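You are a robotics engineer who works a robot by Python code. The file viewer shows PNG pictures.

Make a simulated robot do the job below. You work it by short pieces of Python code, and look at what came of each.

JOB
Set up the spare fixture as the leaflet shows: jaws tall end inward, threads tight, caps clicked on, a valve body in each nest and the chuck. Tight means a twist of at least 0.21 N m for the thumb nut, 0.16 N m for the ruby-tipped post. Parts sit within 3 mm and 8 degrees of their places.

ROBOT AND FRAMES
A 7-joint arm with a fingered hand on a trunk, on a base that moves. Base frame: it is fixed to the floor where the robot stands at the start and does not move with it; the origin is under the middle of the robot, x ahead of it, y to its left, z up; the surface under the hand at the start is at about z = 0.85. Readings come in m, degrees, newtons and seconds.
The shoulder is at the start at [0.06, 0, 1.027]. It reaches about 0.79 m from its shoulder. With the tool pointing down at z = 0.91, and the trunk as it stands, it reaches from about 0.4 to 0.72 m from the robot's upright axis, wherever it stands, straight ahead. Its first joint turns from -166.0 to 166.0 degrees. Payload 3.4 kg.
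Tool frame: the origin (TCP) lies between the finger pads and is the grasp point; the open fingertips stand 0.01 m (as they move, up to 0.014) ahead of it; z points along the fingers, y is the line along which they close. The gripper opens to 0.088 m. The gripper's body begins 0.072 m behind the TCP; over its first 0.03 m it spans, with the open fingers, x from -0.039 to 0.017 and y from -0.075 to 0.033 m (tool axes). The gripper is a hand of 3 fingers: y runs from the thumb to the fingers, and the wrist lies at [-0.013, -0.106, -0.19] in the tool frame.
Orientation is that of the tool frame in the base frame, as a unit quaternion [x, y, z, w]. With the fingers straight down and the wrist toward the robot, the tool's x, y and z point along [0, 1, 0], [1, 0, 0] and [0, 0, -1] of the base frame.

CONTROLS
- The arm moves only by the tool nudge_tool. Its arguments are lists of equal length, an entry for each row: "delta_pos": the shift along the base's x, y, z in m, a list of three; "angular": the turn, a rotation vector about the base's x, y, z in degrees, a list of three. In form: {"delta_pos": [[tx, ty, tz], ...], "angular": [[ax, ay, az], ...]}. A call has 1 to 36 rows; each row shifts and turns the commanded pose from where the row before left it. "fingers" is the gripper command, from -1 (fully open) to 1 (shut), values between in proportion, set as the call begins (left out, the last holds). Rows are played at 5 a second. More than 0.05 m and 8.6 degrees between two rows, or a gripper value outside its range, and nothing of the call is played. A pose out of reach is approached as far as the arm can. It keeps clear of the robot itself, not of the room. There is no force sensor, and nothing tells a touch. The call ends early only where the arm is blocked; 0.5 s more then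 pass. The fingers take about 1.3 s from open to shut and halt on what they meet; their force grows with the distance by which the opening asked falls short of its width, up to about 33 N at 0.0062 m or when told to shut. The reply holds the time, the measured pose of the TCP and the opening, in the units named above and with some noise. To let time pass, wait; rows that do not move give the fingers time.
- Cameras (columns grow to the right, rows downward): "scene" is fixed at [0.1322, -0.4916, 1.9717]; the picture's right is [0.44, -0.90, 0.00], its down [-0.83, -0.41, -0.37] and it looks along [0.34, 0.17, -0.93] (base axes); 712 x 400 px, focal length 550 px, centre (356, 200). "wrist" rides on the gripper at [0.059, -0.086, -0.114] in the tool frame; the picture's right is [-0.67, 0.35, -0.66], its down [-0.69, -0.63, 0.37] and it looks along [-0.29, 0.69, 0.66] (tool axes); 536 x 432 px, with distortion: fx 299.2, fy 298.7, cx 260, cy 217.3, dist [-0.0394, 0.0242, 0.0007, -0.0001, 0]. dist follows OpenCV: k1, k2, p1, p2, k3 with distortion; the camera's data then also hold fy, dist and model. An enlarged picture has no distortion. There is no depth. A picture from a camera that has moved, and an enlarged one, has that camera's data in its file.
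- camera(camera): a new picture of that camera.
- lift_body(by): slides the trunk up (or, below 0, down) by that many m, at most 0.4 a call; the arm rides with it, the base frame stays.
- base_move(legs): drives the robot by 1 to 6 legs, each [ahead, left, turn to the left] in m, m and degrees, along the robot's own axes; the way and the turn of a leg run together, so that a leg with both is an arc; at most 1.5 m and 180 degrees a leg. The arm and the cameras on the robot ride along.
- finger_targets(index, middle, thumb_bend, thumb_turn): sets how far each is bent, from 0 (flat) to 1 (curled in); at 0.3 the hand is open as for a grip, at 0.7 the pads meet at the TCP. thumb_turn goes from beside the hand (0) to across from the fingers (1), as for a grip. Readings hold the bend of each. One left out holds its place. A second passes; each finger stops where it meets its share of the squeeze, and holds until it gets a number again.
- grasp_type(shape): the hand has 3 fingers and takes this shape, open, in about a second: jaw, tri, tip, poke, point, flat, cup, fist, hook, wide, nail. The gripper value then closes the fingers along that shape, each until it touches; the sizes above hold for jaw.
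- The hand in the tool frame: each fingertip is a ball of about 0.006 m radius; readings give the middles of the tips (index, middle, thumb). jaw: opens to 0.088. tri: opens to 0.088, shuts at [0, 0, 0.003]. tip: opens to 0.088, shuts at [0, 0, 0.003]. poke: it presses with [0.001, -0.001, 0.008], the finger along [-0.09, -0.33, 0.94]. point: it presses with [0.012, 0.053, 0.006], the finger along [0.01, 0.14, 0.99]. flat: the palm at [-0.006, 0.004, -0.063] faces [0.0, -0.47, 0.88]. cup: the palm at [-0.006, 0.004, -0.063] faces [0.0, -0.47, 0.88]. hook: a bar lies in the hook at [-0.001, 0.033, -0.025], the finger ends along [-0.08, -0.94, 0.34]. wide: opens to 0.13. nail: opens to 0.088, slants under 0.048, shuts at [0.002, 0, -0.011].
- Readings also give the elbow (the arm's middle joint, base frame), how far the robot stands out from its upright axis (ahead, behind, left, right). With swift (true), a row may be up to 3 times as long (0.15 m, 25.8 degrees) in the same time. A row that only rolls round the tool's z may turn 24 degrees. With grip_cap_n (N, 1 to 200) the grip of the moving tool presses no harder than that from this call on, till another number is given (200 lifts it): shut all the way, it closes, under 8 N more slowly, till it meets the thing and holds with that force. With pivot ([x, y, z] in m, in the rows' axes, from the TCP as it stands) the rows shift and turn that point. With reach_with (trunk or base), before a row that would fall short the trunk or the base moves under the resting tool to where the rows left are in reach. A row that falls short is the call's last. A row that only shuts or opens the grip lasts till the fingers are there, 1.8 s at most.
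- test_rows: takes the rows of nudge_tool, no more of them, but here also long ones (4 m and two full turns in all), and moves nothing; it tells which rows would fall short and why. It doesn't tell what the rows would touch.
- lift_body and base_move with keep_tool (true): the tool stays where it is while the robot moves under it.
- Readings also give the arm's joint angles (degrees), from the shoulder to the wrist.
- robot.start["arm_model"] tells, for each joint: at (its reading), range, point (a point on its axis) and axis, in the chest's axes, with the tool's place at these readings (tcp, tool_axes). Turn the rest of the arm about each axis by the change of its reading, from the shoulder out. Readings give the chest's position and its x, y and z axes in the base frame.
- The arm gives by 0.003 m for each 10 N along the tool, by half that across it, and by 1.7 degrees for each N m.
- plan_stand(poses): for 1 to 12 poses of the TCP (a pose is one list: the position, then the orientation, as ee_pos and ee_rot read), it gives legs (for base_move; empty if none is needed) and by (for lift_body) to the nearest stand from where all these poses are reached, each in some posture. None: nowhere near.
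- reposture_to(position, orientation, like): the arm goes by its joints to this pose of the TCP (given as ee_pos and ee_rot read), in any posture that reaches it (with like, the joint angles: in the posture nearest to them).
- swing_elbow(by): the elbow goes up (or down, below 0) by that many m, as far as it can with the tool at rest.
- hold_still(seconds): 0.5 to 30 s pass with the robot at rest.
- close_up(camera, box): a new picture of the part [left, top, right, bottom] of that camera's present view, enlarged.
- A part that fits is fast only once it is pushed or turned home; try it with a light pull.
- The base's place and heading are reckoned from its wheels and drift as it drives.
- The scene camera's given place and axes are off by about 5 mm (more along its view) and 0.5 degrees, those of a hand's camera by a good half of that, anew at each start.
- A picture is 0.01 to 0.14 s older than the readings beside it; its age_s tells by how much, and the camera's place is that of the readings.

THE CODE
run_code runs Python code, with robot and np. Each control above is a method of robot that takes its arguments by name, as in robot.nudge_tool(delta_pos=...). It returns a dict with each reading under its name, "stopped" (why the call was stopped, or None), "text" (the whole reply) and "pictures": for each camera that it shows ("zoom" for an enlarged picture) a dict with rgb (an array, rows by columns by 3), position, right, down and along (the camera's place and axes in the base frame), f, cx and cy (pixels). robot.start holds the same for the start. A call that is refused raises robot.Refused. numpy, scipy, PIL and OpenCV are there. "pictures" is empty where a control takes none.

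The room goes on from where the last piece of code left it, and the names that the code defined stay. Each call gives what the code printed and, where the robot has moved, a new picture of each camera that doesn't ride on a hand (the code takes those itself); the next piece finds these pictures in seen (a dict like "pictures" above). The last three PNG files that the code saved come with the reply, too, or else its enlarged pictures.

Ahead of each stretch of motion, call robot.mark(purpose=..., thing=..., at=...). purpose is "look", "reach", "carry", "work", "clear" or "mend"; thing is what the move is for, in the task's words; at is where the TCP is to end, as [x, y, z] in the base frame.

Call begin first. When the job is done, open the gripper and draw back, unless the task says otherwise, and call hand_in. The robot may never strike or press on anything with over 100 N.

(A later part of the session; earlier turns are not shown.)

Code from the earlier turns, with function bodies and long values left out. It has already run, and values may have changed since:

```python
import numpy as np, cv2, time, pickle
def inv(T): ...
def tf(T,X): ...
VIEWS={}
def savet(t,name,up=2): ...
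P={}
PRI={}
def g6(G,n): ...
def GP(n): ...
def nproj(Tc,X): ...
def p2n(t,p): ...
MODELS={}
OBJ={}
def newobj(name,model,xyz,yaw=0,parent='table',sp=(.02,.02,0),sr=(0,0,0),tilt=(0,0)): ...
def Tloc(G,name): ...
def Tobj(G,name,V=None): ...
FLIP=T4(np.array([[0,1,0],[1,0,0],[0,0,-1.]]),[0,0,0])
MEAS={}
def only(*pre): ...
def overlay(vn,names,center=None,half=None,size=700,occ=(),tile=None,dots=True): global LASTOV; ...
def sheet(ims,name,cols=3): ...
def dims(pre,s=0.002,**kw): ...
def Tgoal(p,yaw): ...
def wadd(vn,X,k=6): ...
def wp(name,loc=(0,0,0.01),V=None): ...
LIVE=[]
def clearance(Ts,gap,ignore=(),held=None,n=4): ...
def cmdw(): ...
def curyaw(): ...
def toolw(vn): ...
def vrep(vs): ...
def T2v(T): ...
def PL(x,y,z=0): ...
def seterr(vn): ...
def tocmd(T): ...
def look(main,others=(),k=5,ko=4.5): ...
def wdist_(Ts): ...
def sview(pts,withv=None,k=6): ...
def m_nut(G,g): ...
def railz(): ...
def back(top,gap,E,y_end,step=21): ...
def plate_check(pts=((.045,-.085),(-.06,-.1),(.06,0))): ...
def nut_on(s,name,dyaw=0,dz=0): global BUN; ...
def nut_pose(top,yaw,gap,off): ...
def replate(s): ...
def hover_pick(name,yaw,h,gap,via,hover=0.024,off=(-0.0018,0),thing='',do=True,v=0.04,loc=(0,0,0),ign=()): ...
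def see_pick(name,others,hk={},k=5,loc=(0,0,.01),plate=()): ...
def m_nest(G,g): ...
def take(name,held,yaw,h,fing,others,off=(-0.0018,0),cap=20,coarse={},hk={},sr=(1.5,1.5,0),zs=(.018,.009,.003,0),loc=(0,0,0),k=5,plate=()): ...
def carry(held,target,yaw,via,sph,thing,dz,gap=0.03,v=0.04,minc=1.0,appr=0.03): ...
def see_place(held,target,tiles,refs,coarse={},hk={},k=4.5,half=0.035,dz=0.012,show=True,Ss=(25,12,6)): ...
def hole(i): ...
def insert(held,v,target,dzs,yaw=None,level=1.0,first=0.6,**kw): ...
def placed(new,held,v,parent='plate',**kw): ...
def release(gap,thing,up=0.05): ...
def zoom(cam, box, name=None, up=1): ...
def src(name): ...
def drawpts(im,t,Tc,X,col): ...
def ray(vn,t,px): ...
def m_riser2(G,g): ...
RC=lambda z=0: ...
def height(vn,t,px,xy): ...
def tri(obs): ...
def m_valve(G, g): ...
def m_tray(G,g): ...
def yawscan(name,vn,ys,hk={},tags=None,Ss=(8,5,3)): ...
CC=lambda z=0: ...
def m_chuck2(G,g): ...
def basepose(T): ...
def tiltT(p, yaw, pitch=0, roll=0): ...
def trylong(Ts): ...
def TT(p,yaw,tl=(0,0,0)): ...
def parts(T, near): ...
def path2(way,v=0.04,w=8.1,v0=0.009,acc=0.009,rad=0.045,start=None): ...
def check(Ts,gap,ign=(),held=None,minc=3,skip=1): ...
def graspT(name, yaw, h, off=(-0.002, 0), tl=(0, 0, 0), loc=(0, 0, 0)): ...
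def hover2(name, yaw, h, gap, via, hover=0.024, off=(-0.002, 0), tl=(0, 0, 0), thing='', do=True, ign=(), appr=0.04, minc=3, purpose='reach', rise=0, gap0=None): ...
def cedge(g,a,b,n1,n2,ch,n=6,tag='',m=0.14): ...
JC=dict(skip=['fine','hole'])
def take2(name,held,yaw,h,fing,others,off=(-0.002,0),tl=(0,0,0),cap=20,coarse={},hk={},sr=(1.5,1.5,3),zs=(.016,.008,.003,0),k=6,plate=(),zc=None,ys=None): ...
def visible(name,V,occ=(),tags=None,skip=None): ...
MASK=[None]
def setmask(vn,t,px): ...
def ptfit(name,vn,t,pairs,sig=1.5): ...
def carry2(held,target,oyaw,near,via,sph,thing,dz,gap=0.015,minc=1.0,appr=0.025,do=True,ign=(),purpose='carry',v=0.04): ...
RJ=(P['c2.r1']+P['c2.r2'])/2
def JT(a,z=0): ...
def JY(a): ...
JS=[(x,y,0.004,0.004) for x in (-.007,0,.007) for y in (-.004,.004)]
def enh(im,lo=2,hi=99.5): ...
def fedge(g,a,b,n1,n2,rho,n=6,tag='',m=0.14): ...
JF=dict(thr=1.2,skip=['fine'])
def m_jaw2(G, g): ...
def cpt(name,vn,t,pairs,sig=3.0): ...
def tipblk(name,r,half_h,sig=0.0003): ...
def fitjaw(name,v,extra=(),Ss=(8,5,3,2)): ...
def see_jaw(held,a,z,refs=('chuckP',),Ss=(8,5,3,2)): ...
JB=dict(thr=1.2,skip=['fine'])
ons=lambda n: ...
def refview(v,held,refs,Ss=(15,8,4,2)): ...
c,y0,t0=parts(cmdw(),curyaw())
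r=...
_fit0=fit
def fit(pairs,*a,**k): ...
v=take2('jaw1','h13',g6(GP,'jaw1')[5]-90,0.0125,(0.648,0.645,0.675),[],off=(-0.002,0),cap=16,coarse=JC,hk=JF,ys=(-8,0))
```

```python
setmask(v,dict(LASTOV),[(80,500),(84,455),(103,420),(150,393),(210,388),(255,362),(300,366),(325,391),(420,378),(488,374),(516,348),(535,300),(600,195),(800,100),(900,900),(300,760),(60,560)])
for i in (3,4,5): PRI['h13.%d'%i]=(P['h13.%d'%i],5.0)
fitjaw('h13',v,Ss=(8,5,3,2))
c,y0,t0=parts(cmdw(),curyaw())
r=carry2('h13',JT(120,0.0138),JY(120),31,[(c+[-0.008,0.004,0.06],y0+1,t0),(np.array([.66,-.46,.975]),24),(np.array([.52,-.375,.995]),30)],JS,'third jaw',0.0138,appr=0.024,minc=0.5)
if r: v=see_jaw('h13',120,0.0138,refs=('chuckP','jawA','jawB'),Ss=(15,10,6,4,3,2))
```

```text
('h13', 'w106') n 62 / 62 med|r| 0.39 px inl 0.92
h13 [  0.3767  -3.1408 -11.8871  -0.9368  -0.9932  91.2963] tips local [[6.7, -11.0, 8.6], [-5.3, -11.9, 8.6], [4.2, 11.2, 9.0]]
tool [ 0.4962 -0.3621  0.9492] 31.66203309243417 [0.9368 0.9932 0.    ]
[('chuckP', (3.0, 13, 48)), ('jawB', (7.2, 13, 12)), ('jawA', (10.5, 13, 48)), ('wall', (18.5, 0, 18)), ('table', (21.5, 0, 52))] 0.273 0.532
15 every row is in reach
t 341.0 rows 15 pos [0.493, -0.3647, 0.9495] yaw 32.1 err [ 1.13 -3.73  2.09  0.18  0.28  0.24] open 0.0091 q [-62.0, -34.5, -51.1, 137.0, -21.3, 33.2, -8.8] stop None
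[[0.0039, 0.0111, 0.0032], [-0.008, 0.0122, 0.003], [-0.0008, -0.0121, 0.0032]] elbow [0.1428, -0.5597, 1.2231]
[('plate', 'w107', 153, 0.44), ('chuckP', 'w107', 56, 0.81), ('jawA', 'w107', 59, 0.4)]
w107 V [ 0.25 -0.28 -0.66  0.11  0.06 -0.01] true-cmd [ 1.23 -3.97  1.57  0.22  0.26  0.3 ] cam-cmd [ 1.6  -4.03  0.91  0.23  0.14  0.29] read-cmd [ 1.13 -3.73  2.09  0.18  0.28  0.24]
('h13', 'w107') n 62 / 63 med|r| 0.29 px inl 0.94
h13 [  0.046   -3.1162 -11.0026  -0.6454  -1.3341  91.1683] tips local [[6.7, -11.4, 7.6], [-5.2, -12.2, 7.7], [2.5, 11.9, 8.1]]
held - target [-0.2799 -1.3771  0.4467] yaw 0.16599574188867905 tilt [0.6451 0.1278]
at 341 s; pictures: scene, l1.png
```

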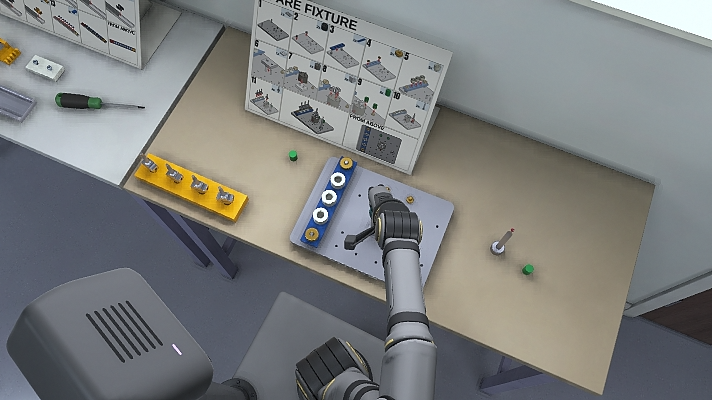

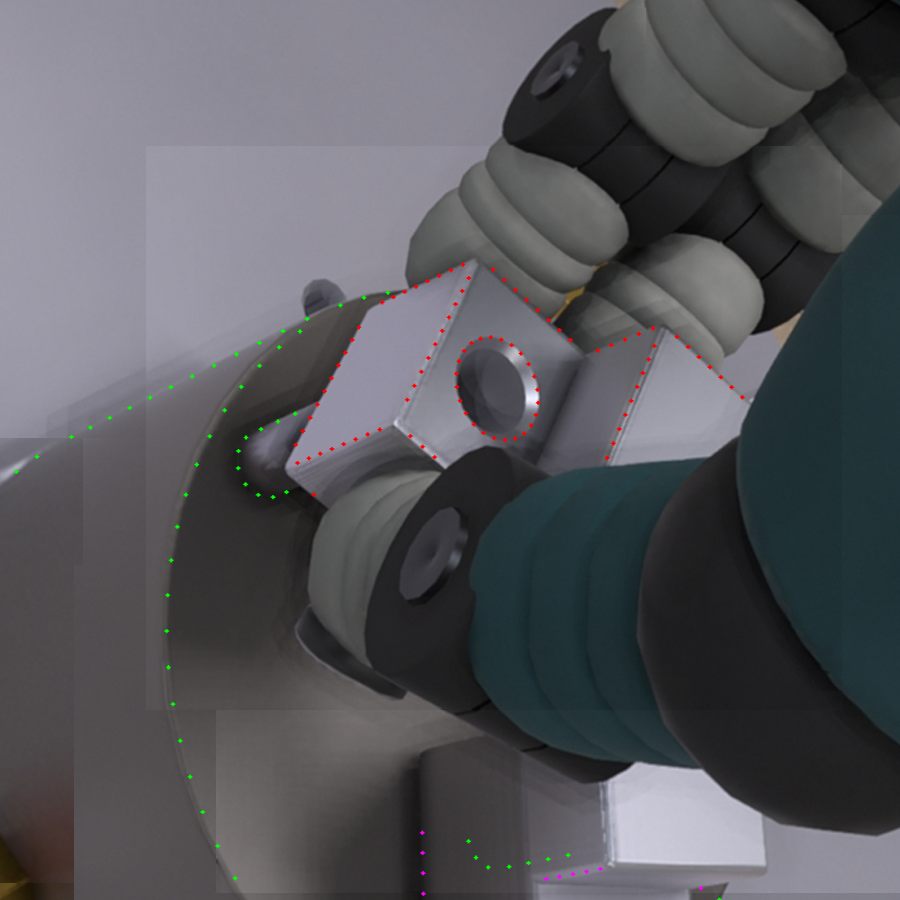

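```python
insert('h13',v,JT(120)+[-0.0002,0,0],[.013,.0115,.0098,.008,.0058],yaw=JY(120),first=0.85)
v=see_jaw('h13',120,0.0058,refs=('chuckP','jawA'),Ss=(6,4,3,2))
```

```text
t 342.5 rows 5 pos [0.4928, -0.3619, 0.941] yaw 32.2 err [ 0.87 -2.44  2.07  0.45 -0.04  0.51] open 0.0091 q [-62.2, -33.2, -51.4, 138.1, -21.5, 31.1, -8.6] stop None
[[0.0039, 0.0111, 0.0032], [-0.0081, 0.0117, 0.002], [-0.0008, -0.0121, 0.0032]]
[('plate', 'w108', 148, 0.37), ('chuckP', 'w108', 37, 0.76), ('jawA', 'w108', 61, 0.45)]
w108 V [ 0.09 -1.01 -1.15  0.13  0.04 -0.09] true-cmd [ 1.46 -3.21  1.47  0.4   0.23  0.42] cam-cmd [ 2.35 -2.75  0.3   0.43  0.1   0.33] read-cmd [ 0.87 -2.44  2.07  0.45 -0.04  0.51]
('h13', 'w108') n 62 / 63 med|r| 0.21 px inl 0.92
h13 [ -0.0941  -3.258  -10.8059  -1.4486  -1.2494  91.0692] tips local [[6.8, -11.5, 7.5], [-5.3, -11.9, 8.4], [2.5, 11.8, 7.9]]
held - target [0.0038 0.6049 0.0851] yaw 0.029547972609748285 tilt [-0.5395 -0.3816]
at 342 s; pictures: scene, l1.png
```

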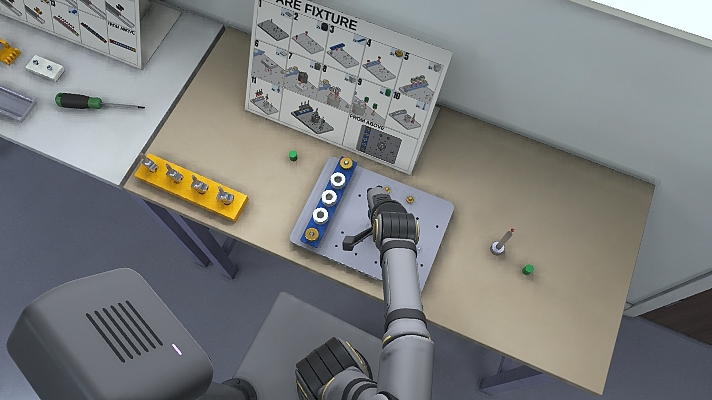

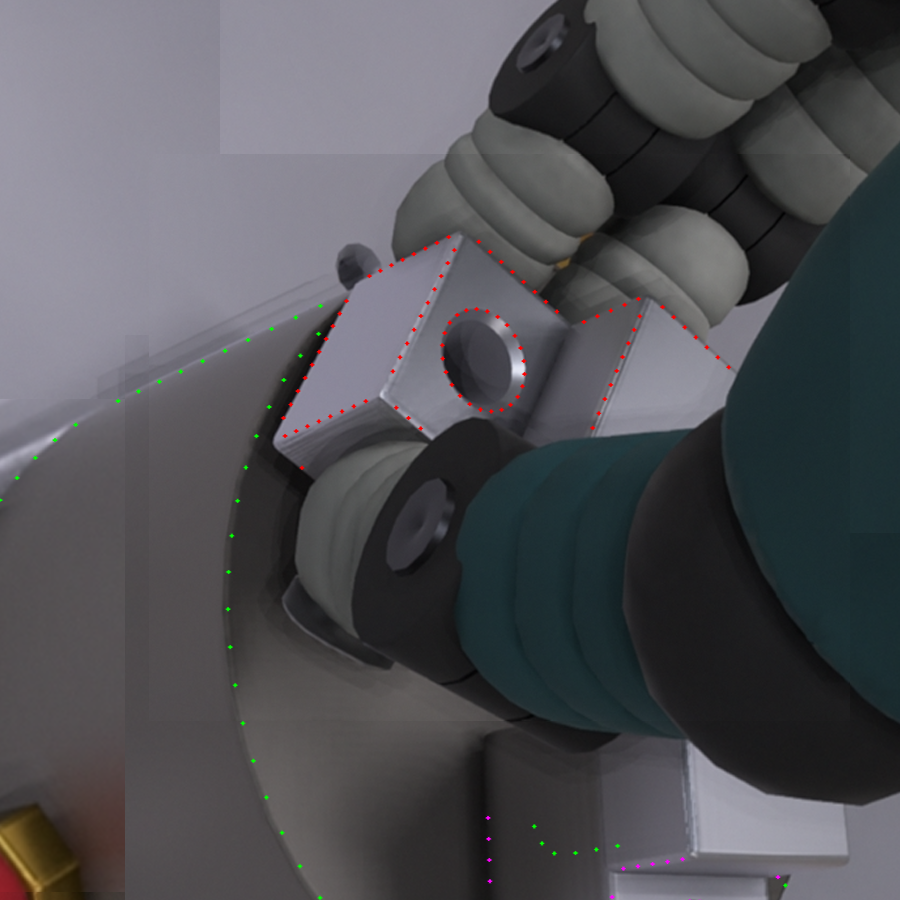

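```python
insert('h13',v,JT(120)+[0,0.0003,0],[.0038,.0018,.0003,-.0004],yaw=JY(120),level=0.3,first=0.7)
v=see_jaw('h13',120,0.0,refs=('chuckP','jawA'),Ss=(6,4,3,2))
```

```text
t 343.5 rows 4 pos [0.4929, -0.3623, 0.9344] yaw 32.2 err [ 0.94 -2.51  1.75  0.29 -0.15  0.54] open 0.0091 q [-62.5, -32.7, -52.4, 138.7, -21.5, 29.8, -9.0] stop None
[[0.0039, 0.0111, 0.0032], [-0.0081, 0.0117, 0.002], [-0.0008, -0.0121, 0.0032]]
[('plate', 'w109', 141, 0.45), ('chuckP', 'w109', 36, 1.02), ('jawA', 'w109', 55, 0.38)]
w109 V [-0.53 -1.59 -0.51  0.11  0.05  0.03] true-cmd [ 1.37 -3.53  2.07  0.26  0.01  0.54] cam-cmd [ 2.44 -2.23  1.54  0.28 -0.11  0.57] read-cmd [ 0.94 -2.51  1.75  0.29 -0.15  0.54]
('h13', 'w109') n 60 / 62 med|r| 0.23 px inl 0.90
h13 [ -0.1313  -3.0965 -10.7398  -0.5881  -1.1506  91.3151] tips local [[6.7, -11.5, 7.4], [-5.4, -11.9, 8.4], [2.5, 11.8, 7.8]]
held - target [-0.156   0.0764  0.2787] yaw 0.3623063976749563 tilt [0.1547 0.0517]
at 344 s; pictures: scene, l1.png
```

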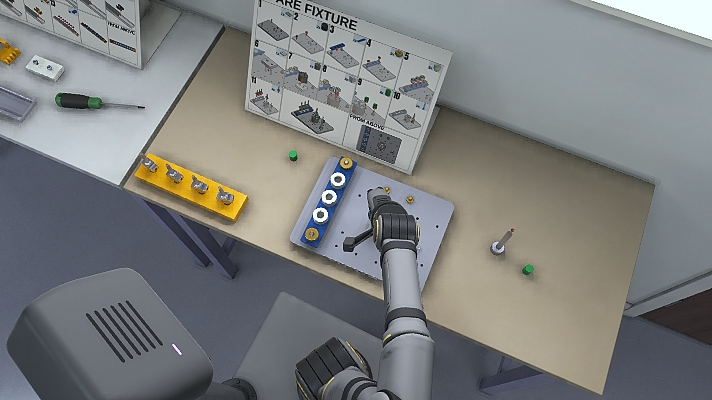

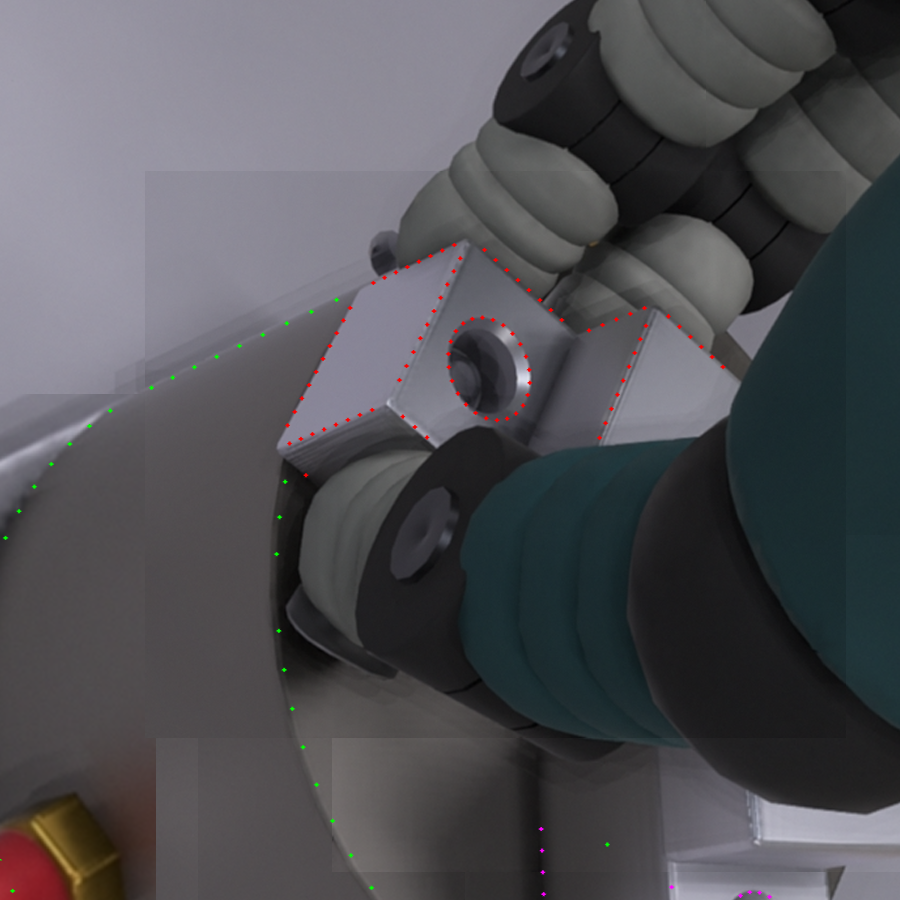

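```python
newobj('jawC','jaw2',[RJ*np.cos(np.radians(120)),RJ*np.sin(np.radians(120)),P['c2.h']],120,'chuckP',sp=(.0007,.0007,.0002),sr=(0,0,2)); LIVE.append('jawC'); release(0.028,'third jaw'); MASK[0]=None
NIP=lambda i,z=0: PL(P['pl.nx'],P['pl.ny%d'%i],z)
for y in (20,40,60,80):
    print(y,[(clearance([Tgoal(NIP(i,0.022),y)],0.03,n=4)[1:],wdist_([Tgoal(NIP(i,0.022),y)])) for i in (1,2)],clearance([graspT('cap1',y,0.018)],0.034,('cap1',),n=3)[1:])
c,y0,t0=parts(cmdw(),curyaw())
via=[(c+[0,0,0.045],y0+1,t0),(np.array([.545,-.21,.975]),45)]
r=hover2('cap1',50,0.018,0.034,via,off=(-0.0015,0),thing='first green cap',appr=0.035,hover=0.02,minc=1,do=False)
```

```text
t 345.1 rows 1 pos [0.4928, -0.362, 0.9344] yaw 32.2 err [ 0.84 -2.21  1.75  0.29 -0.15  0.54] open 0.0259 q [-62.4, -32.7, -52.3, 138.8, -21.5, 29.8, -9.0] stop None
tips [[0.005, 0.0198, 0.003], [-0.0087, 0.02, 0.0027], [0.0001, -0.0199, 0.0028]] bend [0.57, 0.57, 0.59, 1.0]
20 [([('jawB', (11.1, 0, 32)), ('chuckP', (12.0, 0, 30)), ('riserP', (22.3, 0, 25))], np.float64(0.321)), ([('riserP', (22.8, 0, 25)), ('chuckP', (22.8, 0, 30)), ('jawB', (24.9, 0, 33))], np.float64(0.324))] [('leaflet', (33.3, 0, 13)), ('val1', (54.6, 0, 43))]
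40 [([('jawB', (13.5, 0, 32)), ('chuckP', (14.6, 0, 30)), ('riserP', (25.5, 0, 25))], np.float64(0.341)), ([('riserP', (28.3, 0, 25)), ('table', (29.7, 0, 24)), ('chuckP', (32.0, 0, 32))], np.float64(0.349))] [('leaflet', (34.8, 0, 13)), ('plate', (54.4, 0, 28))]
60 [([('jawB', (20.8, 0, 33)), ('chuckP', (21.9, 0, 30)), ('table', (29.7, 0, 24))], np.float64(0.372)), ([('table', (29.7, 0, 24)), ('riserP', (35.5, 0, 24)), ('chuckP', (42.1, 0, 32))], np.float64(0.382))] [('leaflet', (38.9, 0, 13)), ('plate', (47.4, 0, 28))]
80 [([('jawB', (29.6, 0, 33)), ('table', (29.7, 0, 24)), ('chuckP', (31.2, 0, 32))], np.float64(0.408)), ([('table', (29.7, 0, 24)), ('jawB', (35.3, 0, 9)), ('chuckP', (37.7, 0, 8))], np.float64(0.418))] [('plate', (43.1, 0, 28)), ('leaflet', (45.2, 0, 12))]
[('cap1', (11.2, 10, 24)), ('jawC', (13.8, 0, 12)), ('jawB', (15.4, 0, 12)), ('jawA', (22.6, 0, 24)), ('chuckP', (24.1, 0, 24))] 0.273 0.409
12 every row is in reach
NOT RUN
at 345 s; pictures: scene
```

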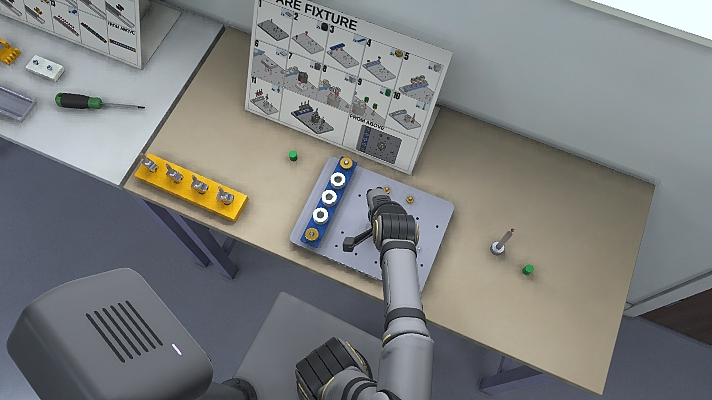

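```python
r=hover2('cap1',58,0.018,0.034,[(c+[0,0,0.045],y0+1,t0),(np.array([.545,-.21,.975]),50)],off=(-0.0015,0),thing='first green cap',appr=0.035,hover=0.02,minc=1)
v=see_pick('cap1',[],k=6,plate=[(.10,.14)])
sv=sview([wp('chuckP',(0,0,.05))]); savet(VIEWS[sv]['tiles'][0],'l3.png',1.6)
```

```text
[('cap1', (10.9, 10, 24)), ('jawC', (13.8, 0, 12)), ('jawB', (15.4, 0, 12)), ('jawA', (22.5, 0, 24)), ('chuckP', (24.1, 0, 24))] 0.273 0.416
12 every row is in reach
t 348.7 rows 12 pos [0.5664, -0.1236, 0.887] yaw 58.6 err [ 1.12 -1.86  0.96 -0.04  0.41  0.37] open 0.0321 q [-162.5, -36.8, -118.8, 102.9, -33.1, 25.8, -4.1] stop None
elbow [0.3476, -0.4514, 1.1964]
[('cap1', 'w110', 41, 0.63)]
w110 V [-0.01  0.01  2.08 -0.01  0.   -0.  ] true-cmd [ 2.34 -2.67 -0.01 -0.04  0.45  0.36] cam-cmd [ 2.35 -2.66  2.07 -0.06  0.46  0.37] read-cmd [ 1.12 -1.86  0.96 -0.04  0.41  0.37]
cap1 shift [-0.0423 -0.0423  0.      0.      0.      0.    ]
at 349 s; pictures: scene, l1.png, l2.png, l3.png
```

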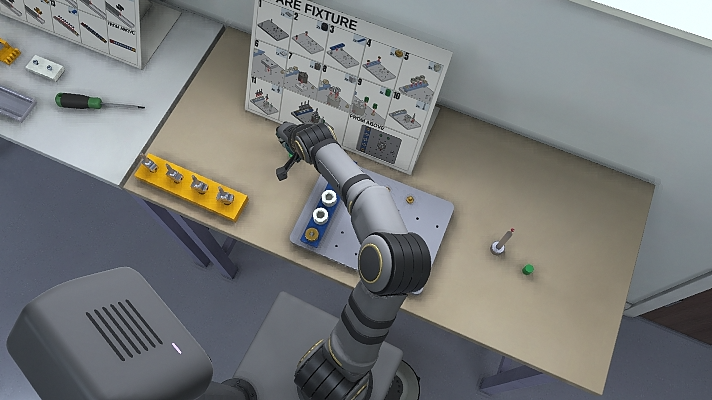

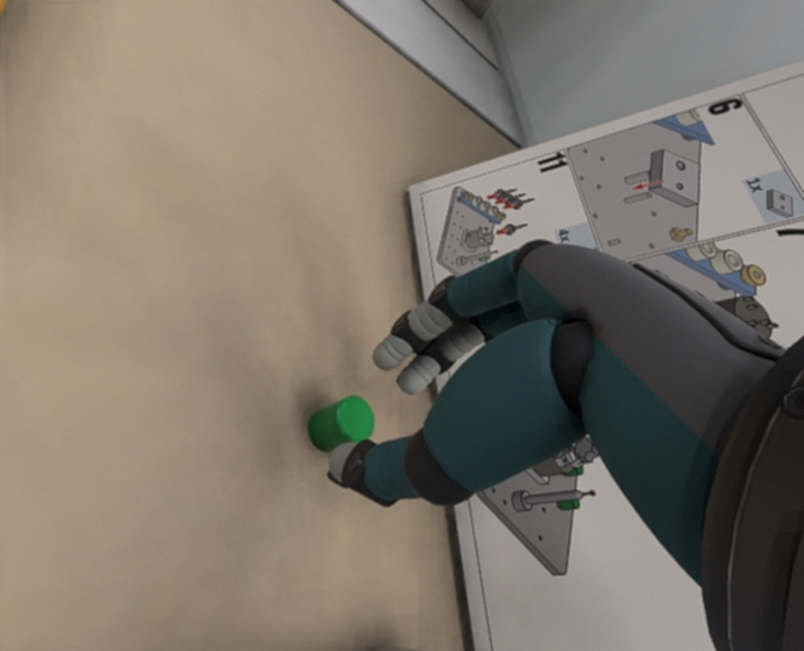

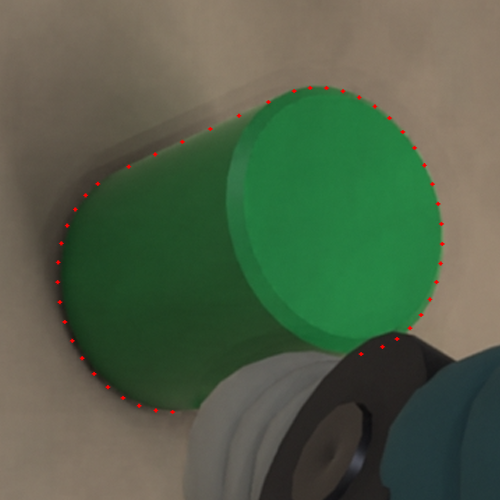

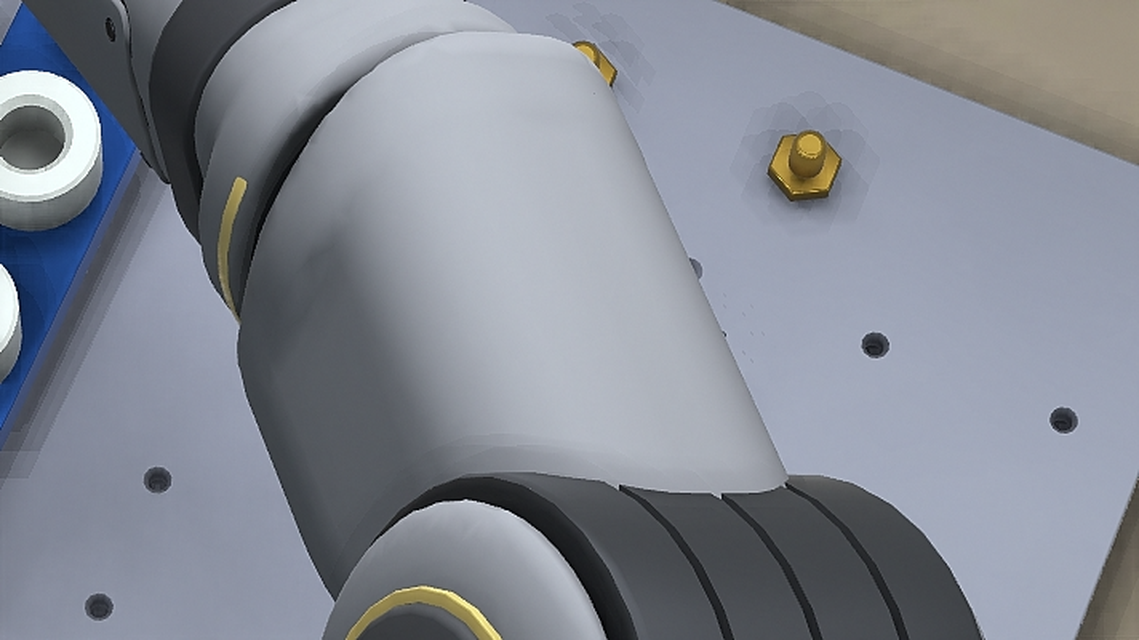

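```python
def m_cap2(G,g):
    D=lambda k:G('k2.'+k); r,h,c=D('r'),D('h'),D('c')
    g.circ(0,0,h-c*.8,r-c*.2,'back',56,'top'); g.circ(0,0,D('b'),r,'front',56,'bot'); g.sil(0,0,r,.001,h-c,12,'sil')
    g.circ(0,0,h,r-c,'front',40,'fine1'); g.circ(0,0,h-c,r,'front',40,'fine2'); g.solids.append(('c',0,0,r-c,0.001,h-.0002))
MODELS['cap2']=m_cap2; dims('k2',0.0005,r=8.9,h=22); dims('k2',0.0002,c=0.9,b=0.3)
for n in ('cap1','cap2'): OBJ[n]['model']='cap2'
CF=dict(thr=1.0); CC_=dict(skip=['fine'])
for i in (0,1,2): P['V%s.%d'%(v,i)]=0
prs=[('cap1',v,CF),('cap2','w100',CF),('cap2','w93',CC_),('cap2','w101',CF),('cap2','s0',CC_)]
fit([(a_,b_,CC_) for a_,b_,_ in prs],only('cap1','cap2'),Ss=(12,6,4),quiet=True)
fit(prs,only('cap1','cap2','k2'),Ss=(4,3,2,2)); print({k:round(P[k]*1000,2) for k in P if k[:3]=='k2.'}); print(g6(GP,'cap1'),g6(GP,'cap2'))
P['V%s.2'%v]=0.0007; fit([('cap1',v,CF)],only('cap1'),Ss=(8,4,2)); seterr(v); vrep([v])
sheet([overlay(v,['cap1'],size=600),overlay('w100',['cap2'],size=600)],'l2.png')
v=take2('cap1','h14',58,0.018,(0.655,0.655,0.68),[],off=(-0.0015,0),cap=25,coarse=CC_,hk=CF,sr=(2.5,2.5,0),zs=(.014,.007,.002,0),zc=0.012)
```

```text
('cap1', 'w110') n 97 / 105 med|r| 0.47 px inl 0.78
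('cap2', 'w100') n 68 / 115 med|r| 0.56 px inl 0.68
('cap2', 'w93') n 78 / 78 med|r| 0.45 px inl 0.91
('cap2', 'w101') n 115 / 116 med|r| 0.44 px inl 0.90
('cap2', 's0') n 79 / 79 med|r| 0.18 px inl 0.99
{'k2.r': np.float64(8.94), 'k2.h': np.float64(22.18), 'k2.c': np.float64(0.76), 'k2.b': np.float64(0.14)}
[ 0.5727 -0.1235  0.      0.      0.      0.    ] [ 0.5572 -0.6897  0.      0.      0.      0.    ]
('cap1', 'w110') n 98 / 105 med|r| 0.49 px inl 0.82
w110 V [ 0.    0.    0.7  -0.01  0.   -0.  ] true-cmd [ 2.34 -2.67  1.37 -0.04  0.45  0.36] cam-cmd [ 2.35 -2.66  2.07 -0.06  0.46  0.37] read-cmd [ 1.12 -1.86  0.96 -0.04  0.41  0.37]
descent [ -0.5342   0.2567 -19.3673   0.0439  -0.4486  -0.3648]
t 349.9 rows 4 pos [0.5673, -0.1256, 0.8679] yaw 58.1 err [ 2.54 -4.12  1.23  0.23  0.29  0.23] open 0.0321 q [-162.2, -39.7, -118.6, 104.6, -42.0, 23.3, 2.9] stop None
t 351.1 open 0.0087 tips [[0.0048, 0.0117, 0.0044], [-0.0098, 0.0108, 0.0035], [0.0005, -0.0109, 0.003]] bend [0.64, 0.65, 0.67, 1.0] centre [-1.88  1.26] 12.39
[]
w112 V [0. 0. 0. 0. 0. 0.] true-cmd [ 3.   -3.09  1.48  0.21  0.41  0.26] cam-cmd [ 3.01 -3.08  1.49  0.21  0.41  0.26] read-cmd [ 2.34 -3.92  1.13  0.23  0.29  0.23]
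('cap1c', 'w112') n 65 / 77 med|r| 0.70 px inl 0.68
moved by grip [1.0752 0.05   0.     0.     0.     0.    ]
h14 [  0.5442  -1.6351 -18.1179  -0.1028   0.2402 -57.8928]
at 351 s; pictures: scene, l2.png, l1.png
```

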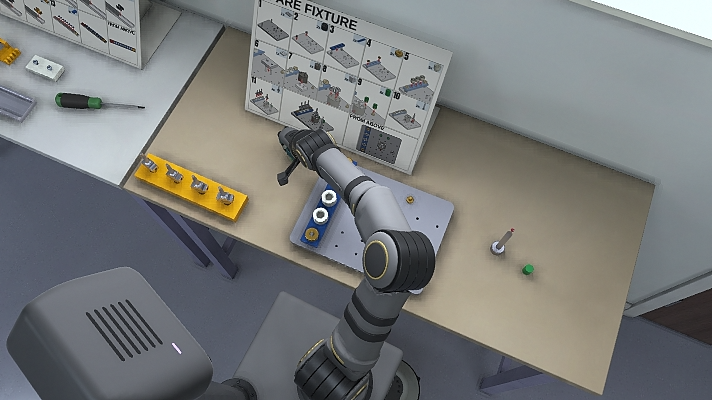

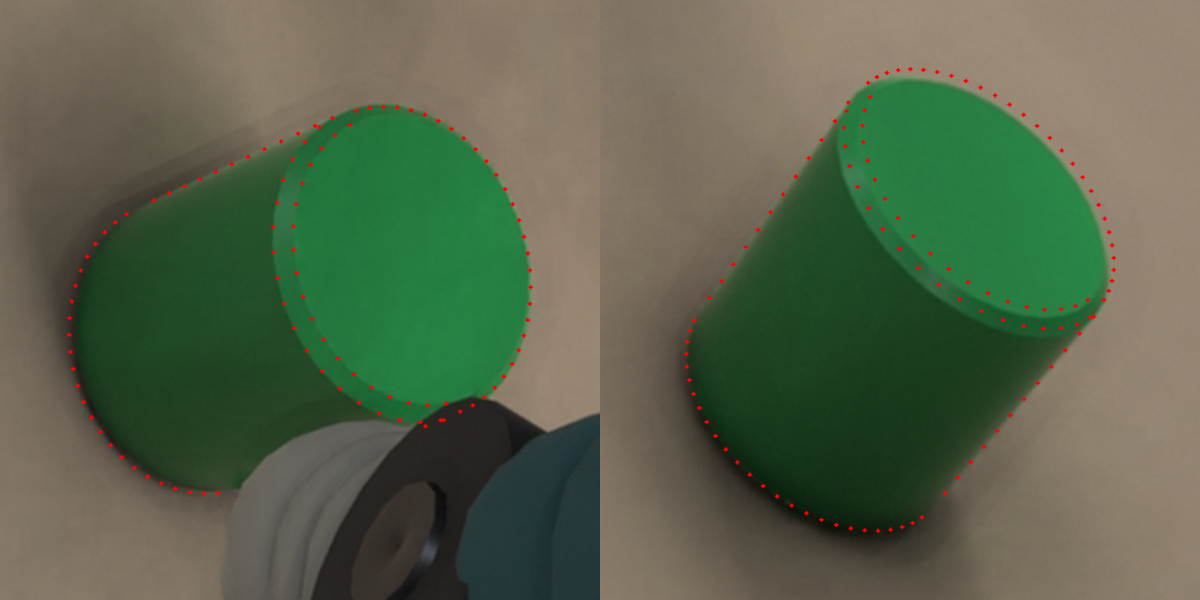

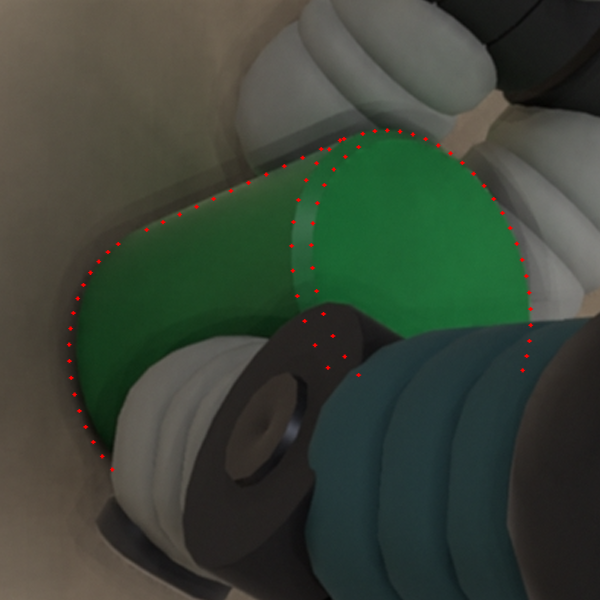

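```python
setmask(v,dict(LASTOV),[(108,480),(115,400),(145,360),(195,335),(265,333),(320,300),(352,303),(400,333),(480,322),(600,315),(680,200),(800,100),(900,900),(300,760),(90,540)])
def roundblk(name,r,sig=0.0002):
    ft=np.array(r['fingertips'])
    def blk(G):
        L=tf(inv(FLIP@Tloc(G,name)),ft); d=np.linalg.norm(L[:,:2],axis=1); return np.array([((d[0]+d[1])/2-d[2])/2/sig])
    blk.w=1.0; return blk
def fitround(name,v,coarse,hk,Ss=(12,6),sig=0.0002):
    ex=[roundblk(name,VIEWS[v]['read'],sig)]
    fit([(name,v,coarse)],only(name),Ss=Ss,extra=ex,quiet=True); fit([(name,v,hk)],only(name),Ss=(4,3,2),extra=ex)
    L=tf(inv(FLIP@Tloc(GP,name)),np.array(VIEWS[v]['read']['fingertips'])); print(name,g6(GP,name)*[1e3,1e3,1e3,1,1,1],'tip radii',np.round(np.linalg.norm(L[:,:2],axis=1)*1000,1),'z',np.round(L[:,2]*1000,1))
P['h14.5']=0; PRI['h14.5']=(0,0)
fitround('h14',v,CC_,CF)
CS=[(0,0,0.009,0.009)]
c,y0,t0=parts(cmdw(),curyaw())
r=carry2('h14',NIP(1,0.0205),70,70,[(c+[0.002,-0.012,0.085],y0+2,t0),(np.array([.585,-.30,.962]),68)],CS,'first green cap',0.016,appr=0.022,gap=0.012)
def see_cap(held,i,z,Ss=(12,6),show=True):
    tg=NIP(i,z); v=look(tg+[0,0,.008],[PL(.045,.03),PL(.045,-.04),PL(.045,.005),PL(.045,.05),NIP(i,0.004),PL(.088,.085,.035),PL(.1,.03),wp('jawB')],k=6,ko=5); wadd(v,tg,3)
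    refview(v,held,['railP','jawB','nutF']); fitround(held,v,CC_,CF,Ss=Ss); p,y,t=T2v(Tobj(GP,held,VIEWS[v])); print('held - target',(p-tg)*1000,'height',(p[2]-PL(0,0)[2])*1000,'tilt',t)
    if show: sheet([overlay(v,[held,'plate'],size=800,center=tg+[0,0,.003],half=0.03,occ=[held,'chuckP','jawB','jawA','jawC'])],'l1.png')
    return v
if r: v=see_cap('h14',1,0.0205)
```

```text
('h14', 'w112') n 62 / 63 med|r| 0.30 px inl 0.89
h14 [  1.0635  -1.5907 -18.513    0.617   -0.3657   0.    ] tip radii [12.6 12.7 12.1] z [14.  15.  15.6]
tool [ 0.5822 -0.3508  0.9062] 70.0 [-0.617   0.3657 -0.    ]
[('plate', (3.4, 10, 47)), ('table', (22.0, 0, 47)), ('jawB', (24.5, 10, 32)), ('chuckP', (26.8, 10, 30)), ('nutF', (32.5, 5, 47))] 0.387 0.416
12 every row is in reach
t 354.3 rows 12 pos [0.579, -0.3533, 0.9057] yaw 70.4 err [ 1.09 -3.92  1.21  0.07  0.59  0.22] open 0.0098 q [-112.1, -58.2, -90.7, 108.6, -35.4, 50.4, -43.3] stop None
[[0.0027, 0.0132, 0.003], [-0.0091, 0.0122, 0.0015], [-0.0014, -0.0109, 0.0025]] elbow [0.2955, -0.6212, 1.1364]
[('plate', 'w113', 66, 0.37), ('railP', 'w113', 47, 0.43), ('jawB', 'w113', 75, 0.54), ('nutF', 'w113', 128, 0.74)]
w113 V [ 0.51 -1.51 -0.67  0.1  -0.03 -0.03] true-cmd [ 1.55 -5.14  0.83 -0.11  0.45  0.15] cam-cmd [ 2.56 -3.89  0.14 -0.01  0.44  0.12] read-cmd [ 1.09 -3.92  1.21  0.07  0.59  0.22]
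('h14', 'w113') n 58 / 64 med|r| 0.37 px inl 0.74
h14 [  0.161   -1.7627 -17.6268  -0.5969   2.7761   0.    ] tip radii [13.  13.5 11.8] z [15.3 16.6 14.6]
held - target [ 0.0628 -3.3654 -0.2878] height 20.212183558933617 tilt [-3.48    0.3715]
at 354 s; pictures: scene, l1.png
```

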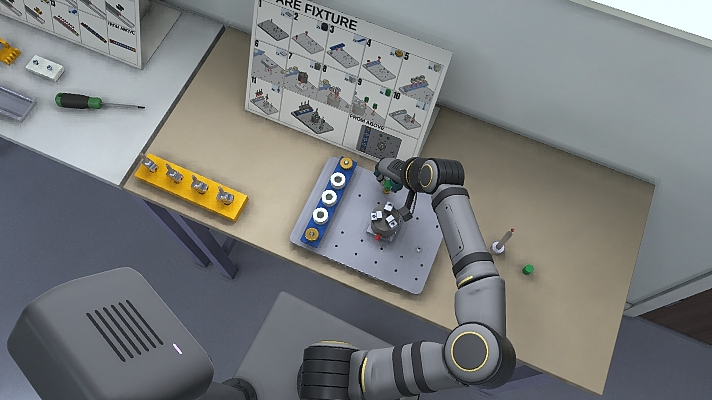

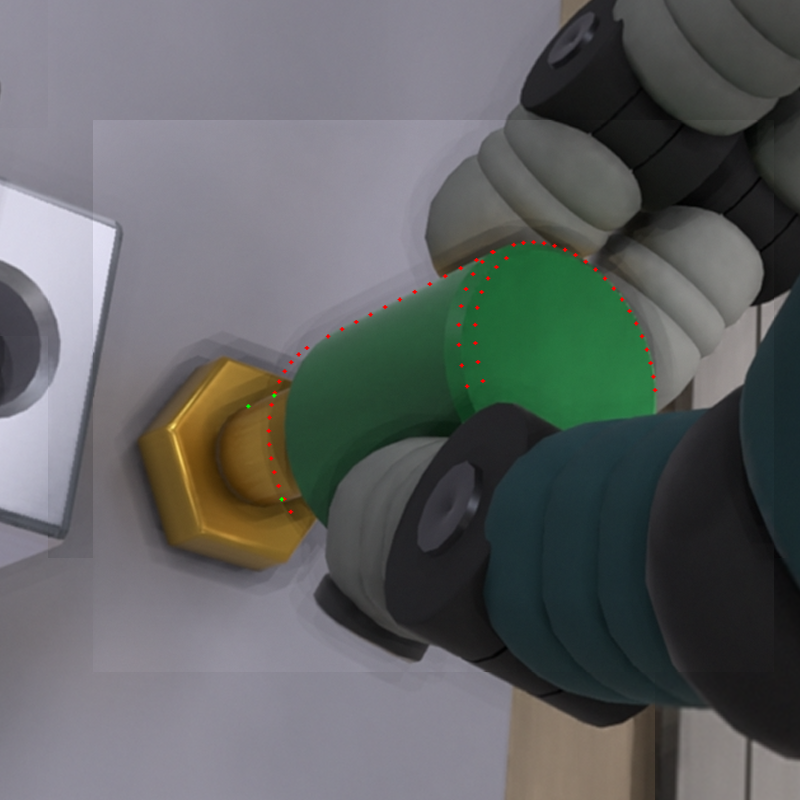

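```python
def multistart(name,v,coarse,hk,tilts=(-5,0,5),sig=0.0002):
    o=g6(GP,name).copy(); best=None
    for i in (3,4): PRI[name+'.%d'%i]=(0,6.0)
    hz=-o[2]-0.003
    for tx in tilts:
        for ty in tilts:
            s=o.copy(); c0=o[:2]+hz*np.radians([o[4],-o[3]]); s[3],s[4]=tx,ty; s[:2]=c0-hz*np.radians([ty,-tx])
            for i in range(6): P[name+'.%d'%i]=s[i]
            ex=[roundblk(name,VIEWS[v]['read'],sig)]
            fit([(name,v,coarse)],only(name),Ss=(14,8,5),extra=ex,quiet=True); fit([(name,v,hk)],only(name),Ss=(4,2),extra=ex,quiet=True)
            b=MEAS[(name,v)]; r=b(GP)*b.sig; sc=np.exp(-r**2/0.8).sum()/max(b.nvis,1); 
            if best is None or sc>best[0]: best=(sc,g6(GP,name).copy())
    for i in range(6): P[name+'.%d'%i]=best[1][i]
    print('best',round(best[0],2),best[1]*[1e3,1e3,1e3,1,1,1])
multistart('h14',v,CC_,CF); fitround('h14',v,CC_,CF,Ss=(4,))
tg=NIP(1,0.0205); p,y,t=T2v(Tobj(GP,'h14',VIEWS[v])); print('held - target',(p-tg)*1000,'tilt',t)
sv=sview([tg],withv=v)
sheet([overlay(v,['h14','plate'],size=800,center=tg+[0,0,.003],half=0.03,occ=['h14']),overlay(sv,['h14','plate'],size=800,center=tg+[0,0,.003],half=0.03,occ=['h14'])],'l1.png')
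```

```text
best 0.69 [  3.5125  -3.5698 -19.5216  -3.8237  -3.458    0.    ]
('h14', 'w113') n 61 / 61 med|r| 0.43 px inl 0.84
h14 [  3.4568  -3.5263 -19.423   -3.7702  -3.5109   0.    ] tip radii [11.9 11.9 13.3] z [16.2 16.9 17.9]
held - target [ 2.8411 -0.8853 -2.1125] tilt [ 1.3616 -4.7473]
at 354 s; pictures: l1.png
```

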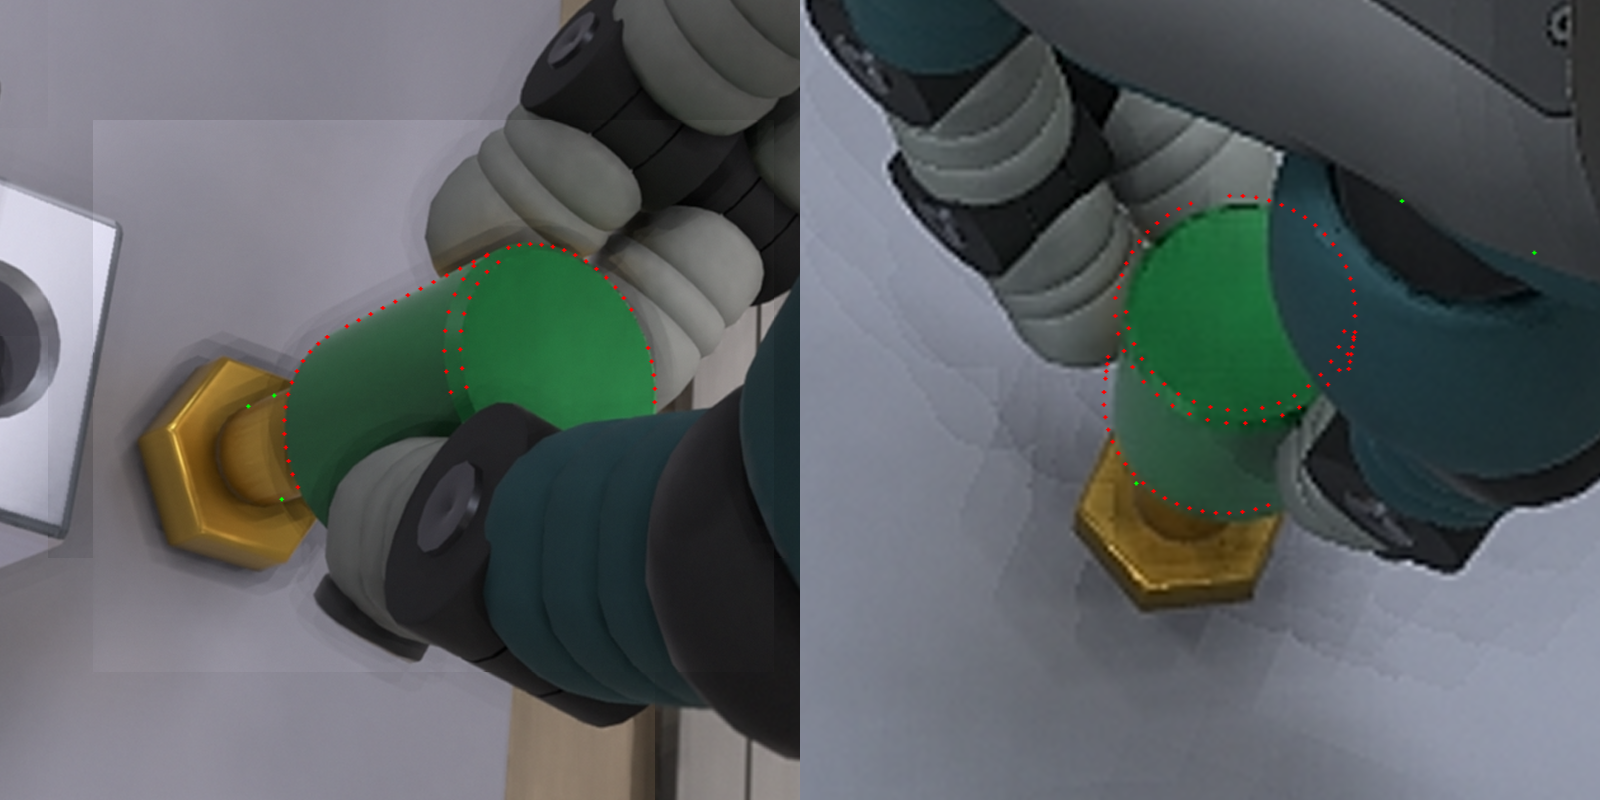

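```python
ts_=dict(LASTOV)
def addmask(vn,t,px): VIEWS[vn]['smask']=(p2n(t,np.array(px,float))*1000).astype(np.float32)
_vis3=visible
def visible(name,V,occ=(),tags=None,skip=None):
    Pw,tw,v,Tc=_vis3(name,V,occ,tags,skip)
    if V.get('smask') is not None: v=v&np.array([cv2.pointPolygonTest(V['smask'],(float(a),float(b)),False)<0 for a,b in nproj(Tc,Pw)*1000])
    return Pw,tw,v,Tc
addmask(sv,ts_,[(462,150),(462,290),(500,385),(505,410),(470,450),(470,520),(560,600),(800,600),(800,0),(462,0)])
prs=[('h14',v,CF),('h14',sv,dict(thr=1.5))]; ex=[roundblk('h14',VIEWS[v]['read'],0.0002)]
PRI['h14.2']=(-0.0182,0.001)
fit([('h14',v,CC_),('h14',sv,CC_)],only('h14','k2'),Ss=(6,4),extra=ex,quiet=True); fit(prs,only('h14','k2'),Ss=(3,2,2),extra=ex); print({k:round(P[k]*1000,2) for k in P if k[:3]=='k2.'})
L=tf(inv(FLIP@Tloc(GP,'h14')),np.array(VIEWS[v]['read']['fingertips'])); print(g6(GP,'h14')*[1e3,1e3,1e3,1,1,1],np.linalg.norm(L[:,:2],axis=1))
p,y,t=T2v(Tobj(GP,'h14',VIEWS[v])); print('held - target',(p-tg)*1000,'tilt',t)
fit([('plate',sv,dict(skip=['foot'],occ=['h14']+[o for o in LIVE if OBJ[o]['parent']!='table']))],only('none'),Ss=(3,))
sheet([overlay(v,['h14','plate'],size=800,center=tg+[0,0,.003],half=0.03,occ=['h14']),overlay(sv,['h14','plate'],size=800,center=tg+[0,0,.003],half=0.06,occ=['h14'])],'l1.png')
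```

```text
('h14', 'w113') n 62 / 62 med|r| 0.26 px inl 0.92
('h14', 's114') n 69 / 69 med|r| 0.32 px inl 0.93
{'k2.r': np.float64(8.9), 'k2.h': np.float64(21.72), 'k2.c': np.float64(0.81), 'k2.b': np.float64(0.37)}
[  1.9981  -2.6466 -17.5785  -3.4391  -2.8744   0.    ] [0.0127 0.0132 0.0121]
held - target [ 1.518  -1.9371 -0.2558] tilt [ 0.8734 -4.2206]
('plate', 's114') n 64 / 78 med|r| 0.16 px inl 0.77
at 354 s; pictures: l1.png
```

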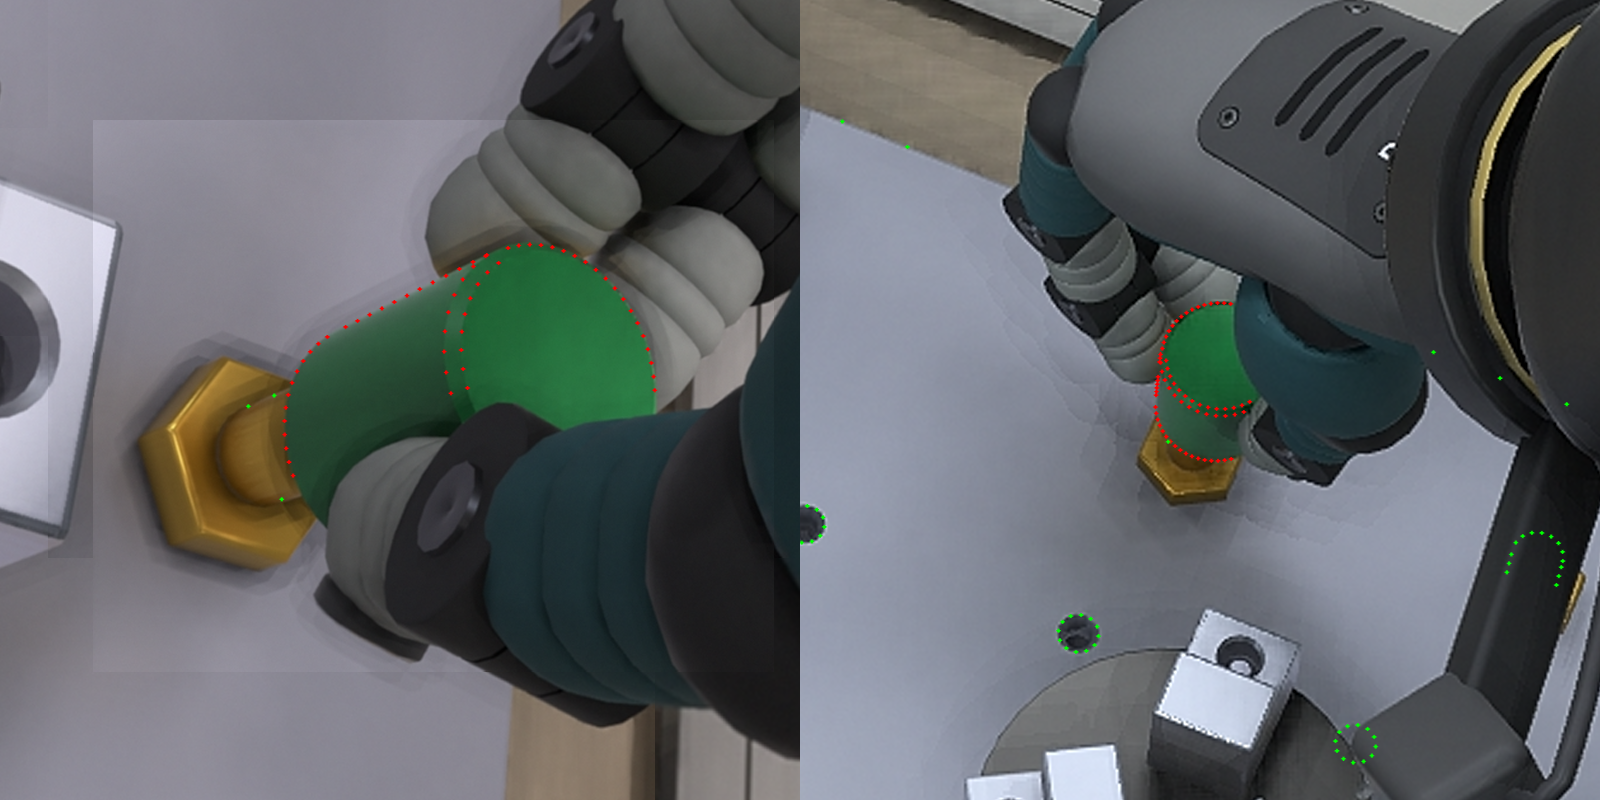

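```python
insert('h14',v,NIP(1)+[-0.0001,-0.0001,0],[.0198,.0185,.0168,.015,.0125],first=0.7)
def see_cap(held,i,z,Ss=(12,6),show=True,scene=True):
    tg=NIP(i,z); v=look(tg+[0,0,.008],[PL(.045,.03),PL(.045,-.04),PL(.045,.005),PL(.045,.05),NIP(i,0.004),PL(.088,.085,.035),PL(.1,.03),wp('jawB')],k=6,ko=5); wadd(v,tg,3)
    refview(v,held,['railP','jawB','nutF']); PRI[held+'.2']=(P[held+'.2'],0.002); fitround(held,v,CC_,CF,Ss=Ss,sig=0.0001); p,y,t=T2v(Tobj(GP,held,VIEWS[v])); print('held - target',(p-tg)*1000,'height',(p[2]-PL(0,0)[2])*1000,'tilt',t, 'TCP height',(toolw(v)[2,3]-PL(0,0)[2])*1000)
    ims=[overlay(v,[held,'plate'],size=700,center=tg+[0,0,.006],half=0.025,occ=[held,'chuckP','jawB','jawA','jawC'])]
    if scene: sv=sview([tg],withv=v); VIEWS[v]['sv']=sv; ims.append(overlay(sv,[held],size=700,center=tg+[0,0,.006],half=0.025))
    if show: sheet(ims,'l1.png')
    return v
v=see_cap('h14',1,0.0125)
```

```text
t 355.9 rows 5 pos [0.5789, -0.3512, 0.8977] yaw 70.9 err [ 1.31 -3.92  0.76 -0.07  0.4   0.57] open 0.0109 q [-116.1, -58.6, -93.2, 105.2, -34.5, 53.9, -42.6] stop None
[[0.0036, 0.012, 0.0026], [-0.0093, 0.0105, 0.0023], [-0.0021, -0.0138, 0.0035]]
[('plate', 'w115', 60, 0.28), ('railP', 'w115', 47, 0.38), ('jawB', 'w115', 79, 0.69), ('nutF', 'w115', 137, 1.04)]
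w115 V [ 0.31 -0.5  -0.23  0.06  0.   -0.03] true-cmd [ 1.51 -4.31  1.2   0.01  0.33  0.55] cam-cmd [ 1.97 -3.94  0.93  0.06  0.31  0.51] read-cmd [ 1.31 -3.92  0.76 -0.07  0.4   0.57]
('h14', 'w115') n 43 / 62 med|r| 0.89 px inl 0.60
h14 [  0.1608  -1.7348 -15.6089  -2.9758  -2.474    0.    ] tip radii [13.2 13.7 13.5] z [12.7 12.4 12.7]
held - target [-1.4367 -0.6026  2.4779] height 14.977885006431046 tilt [-0.0987  0.4563] TCP height 30.651837843329922
at 356 s; pictures: scene, l1.png
```

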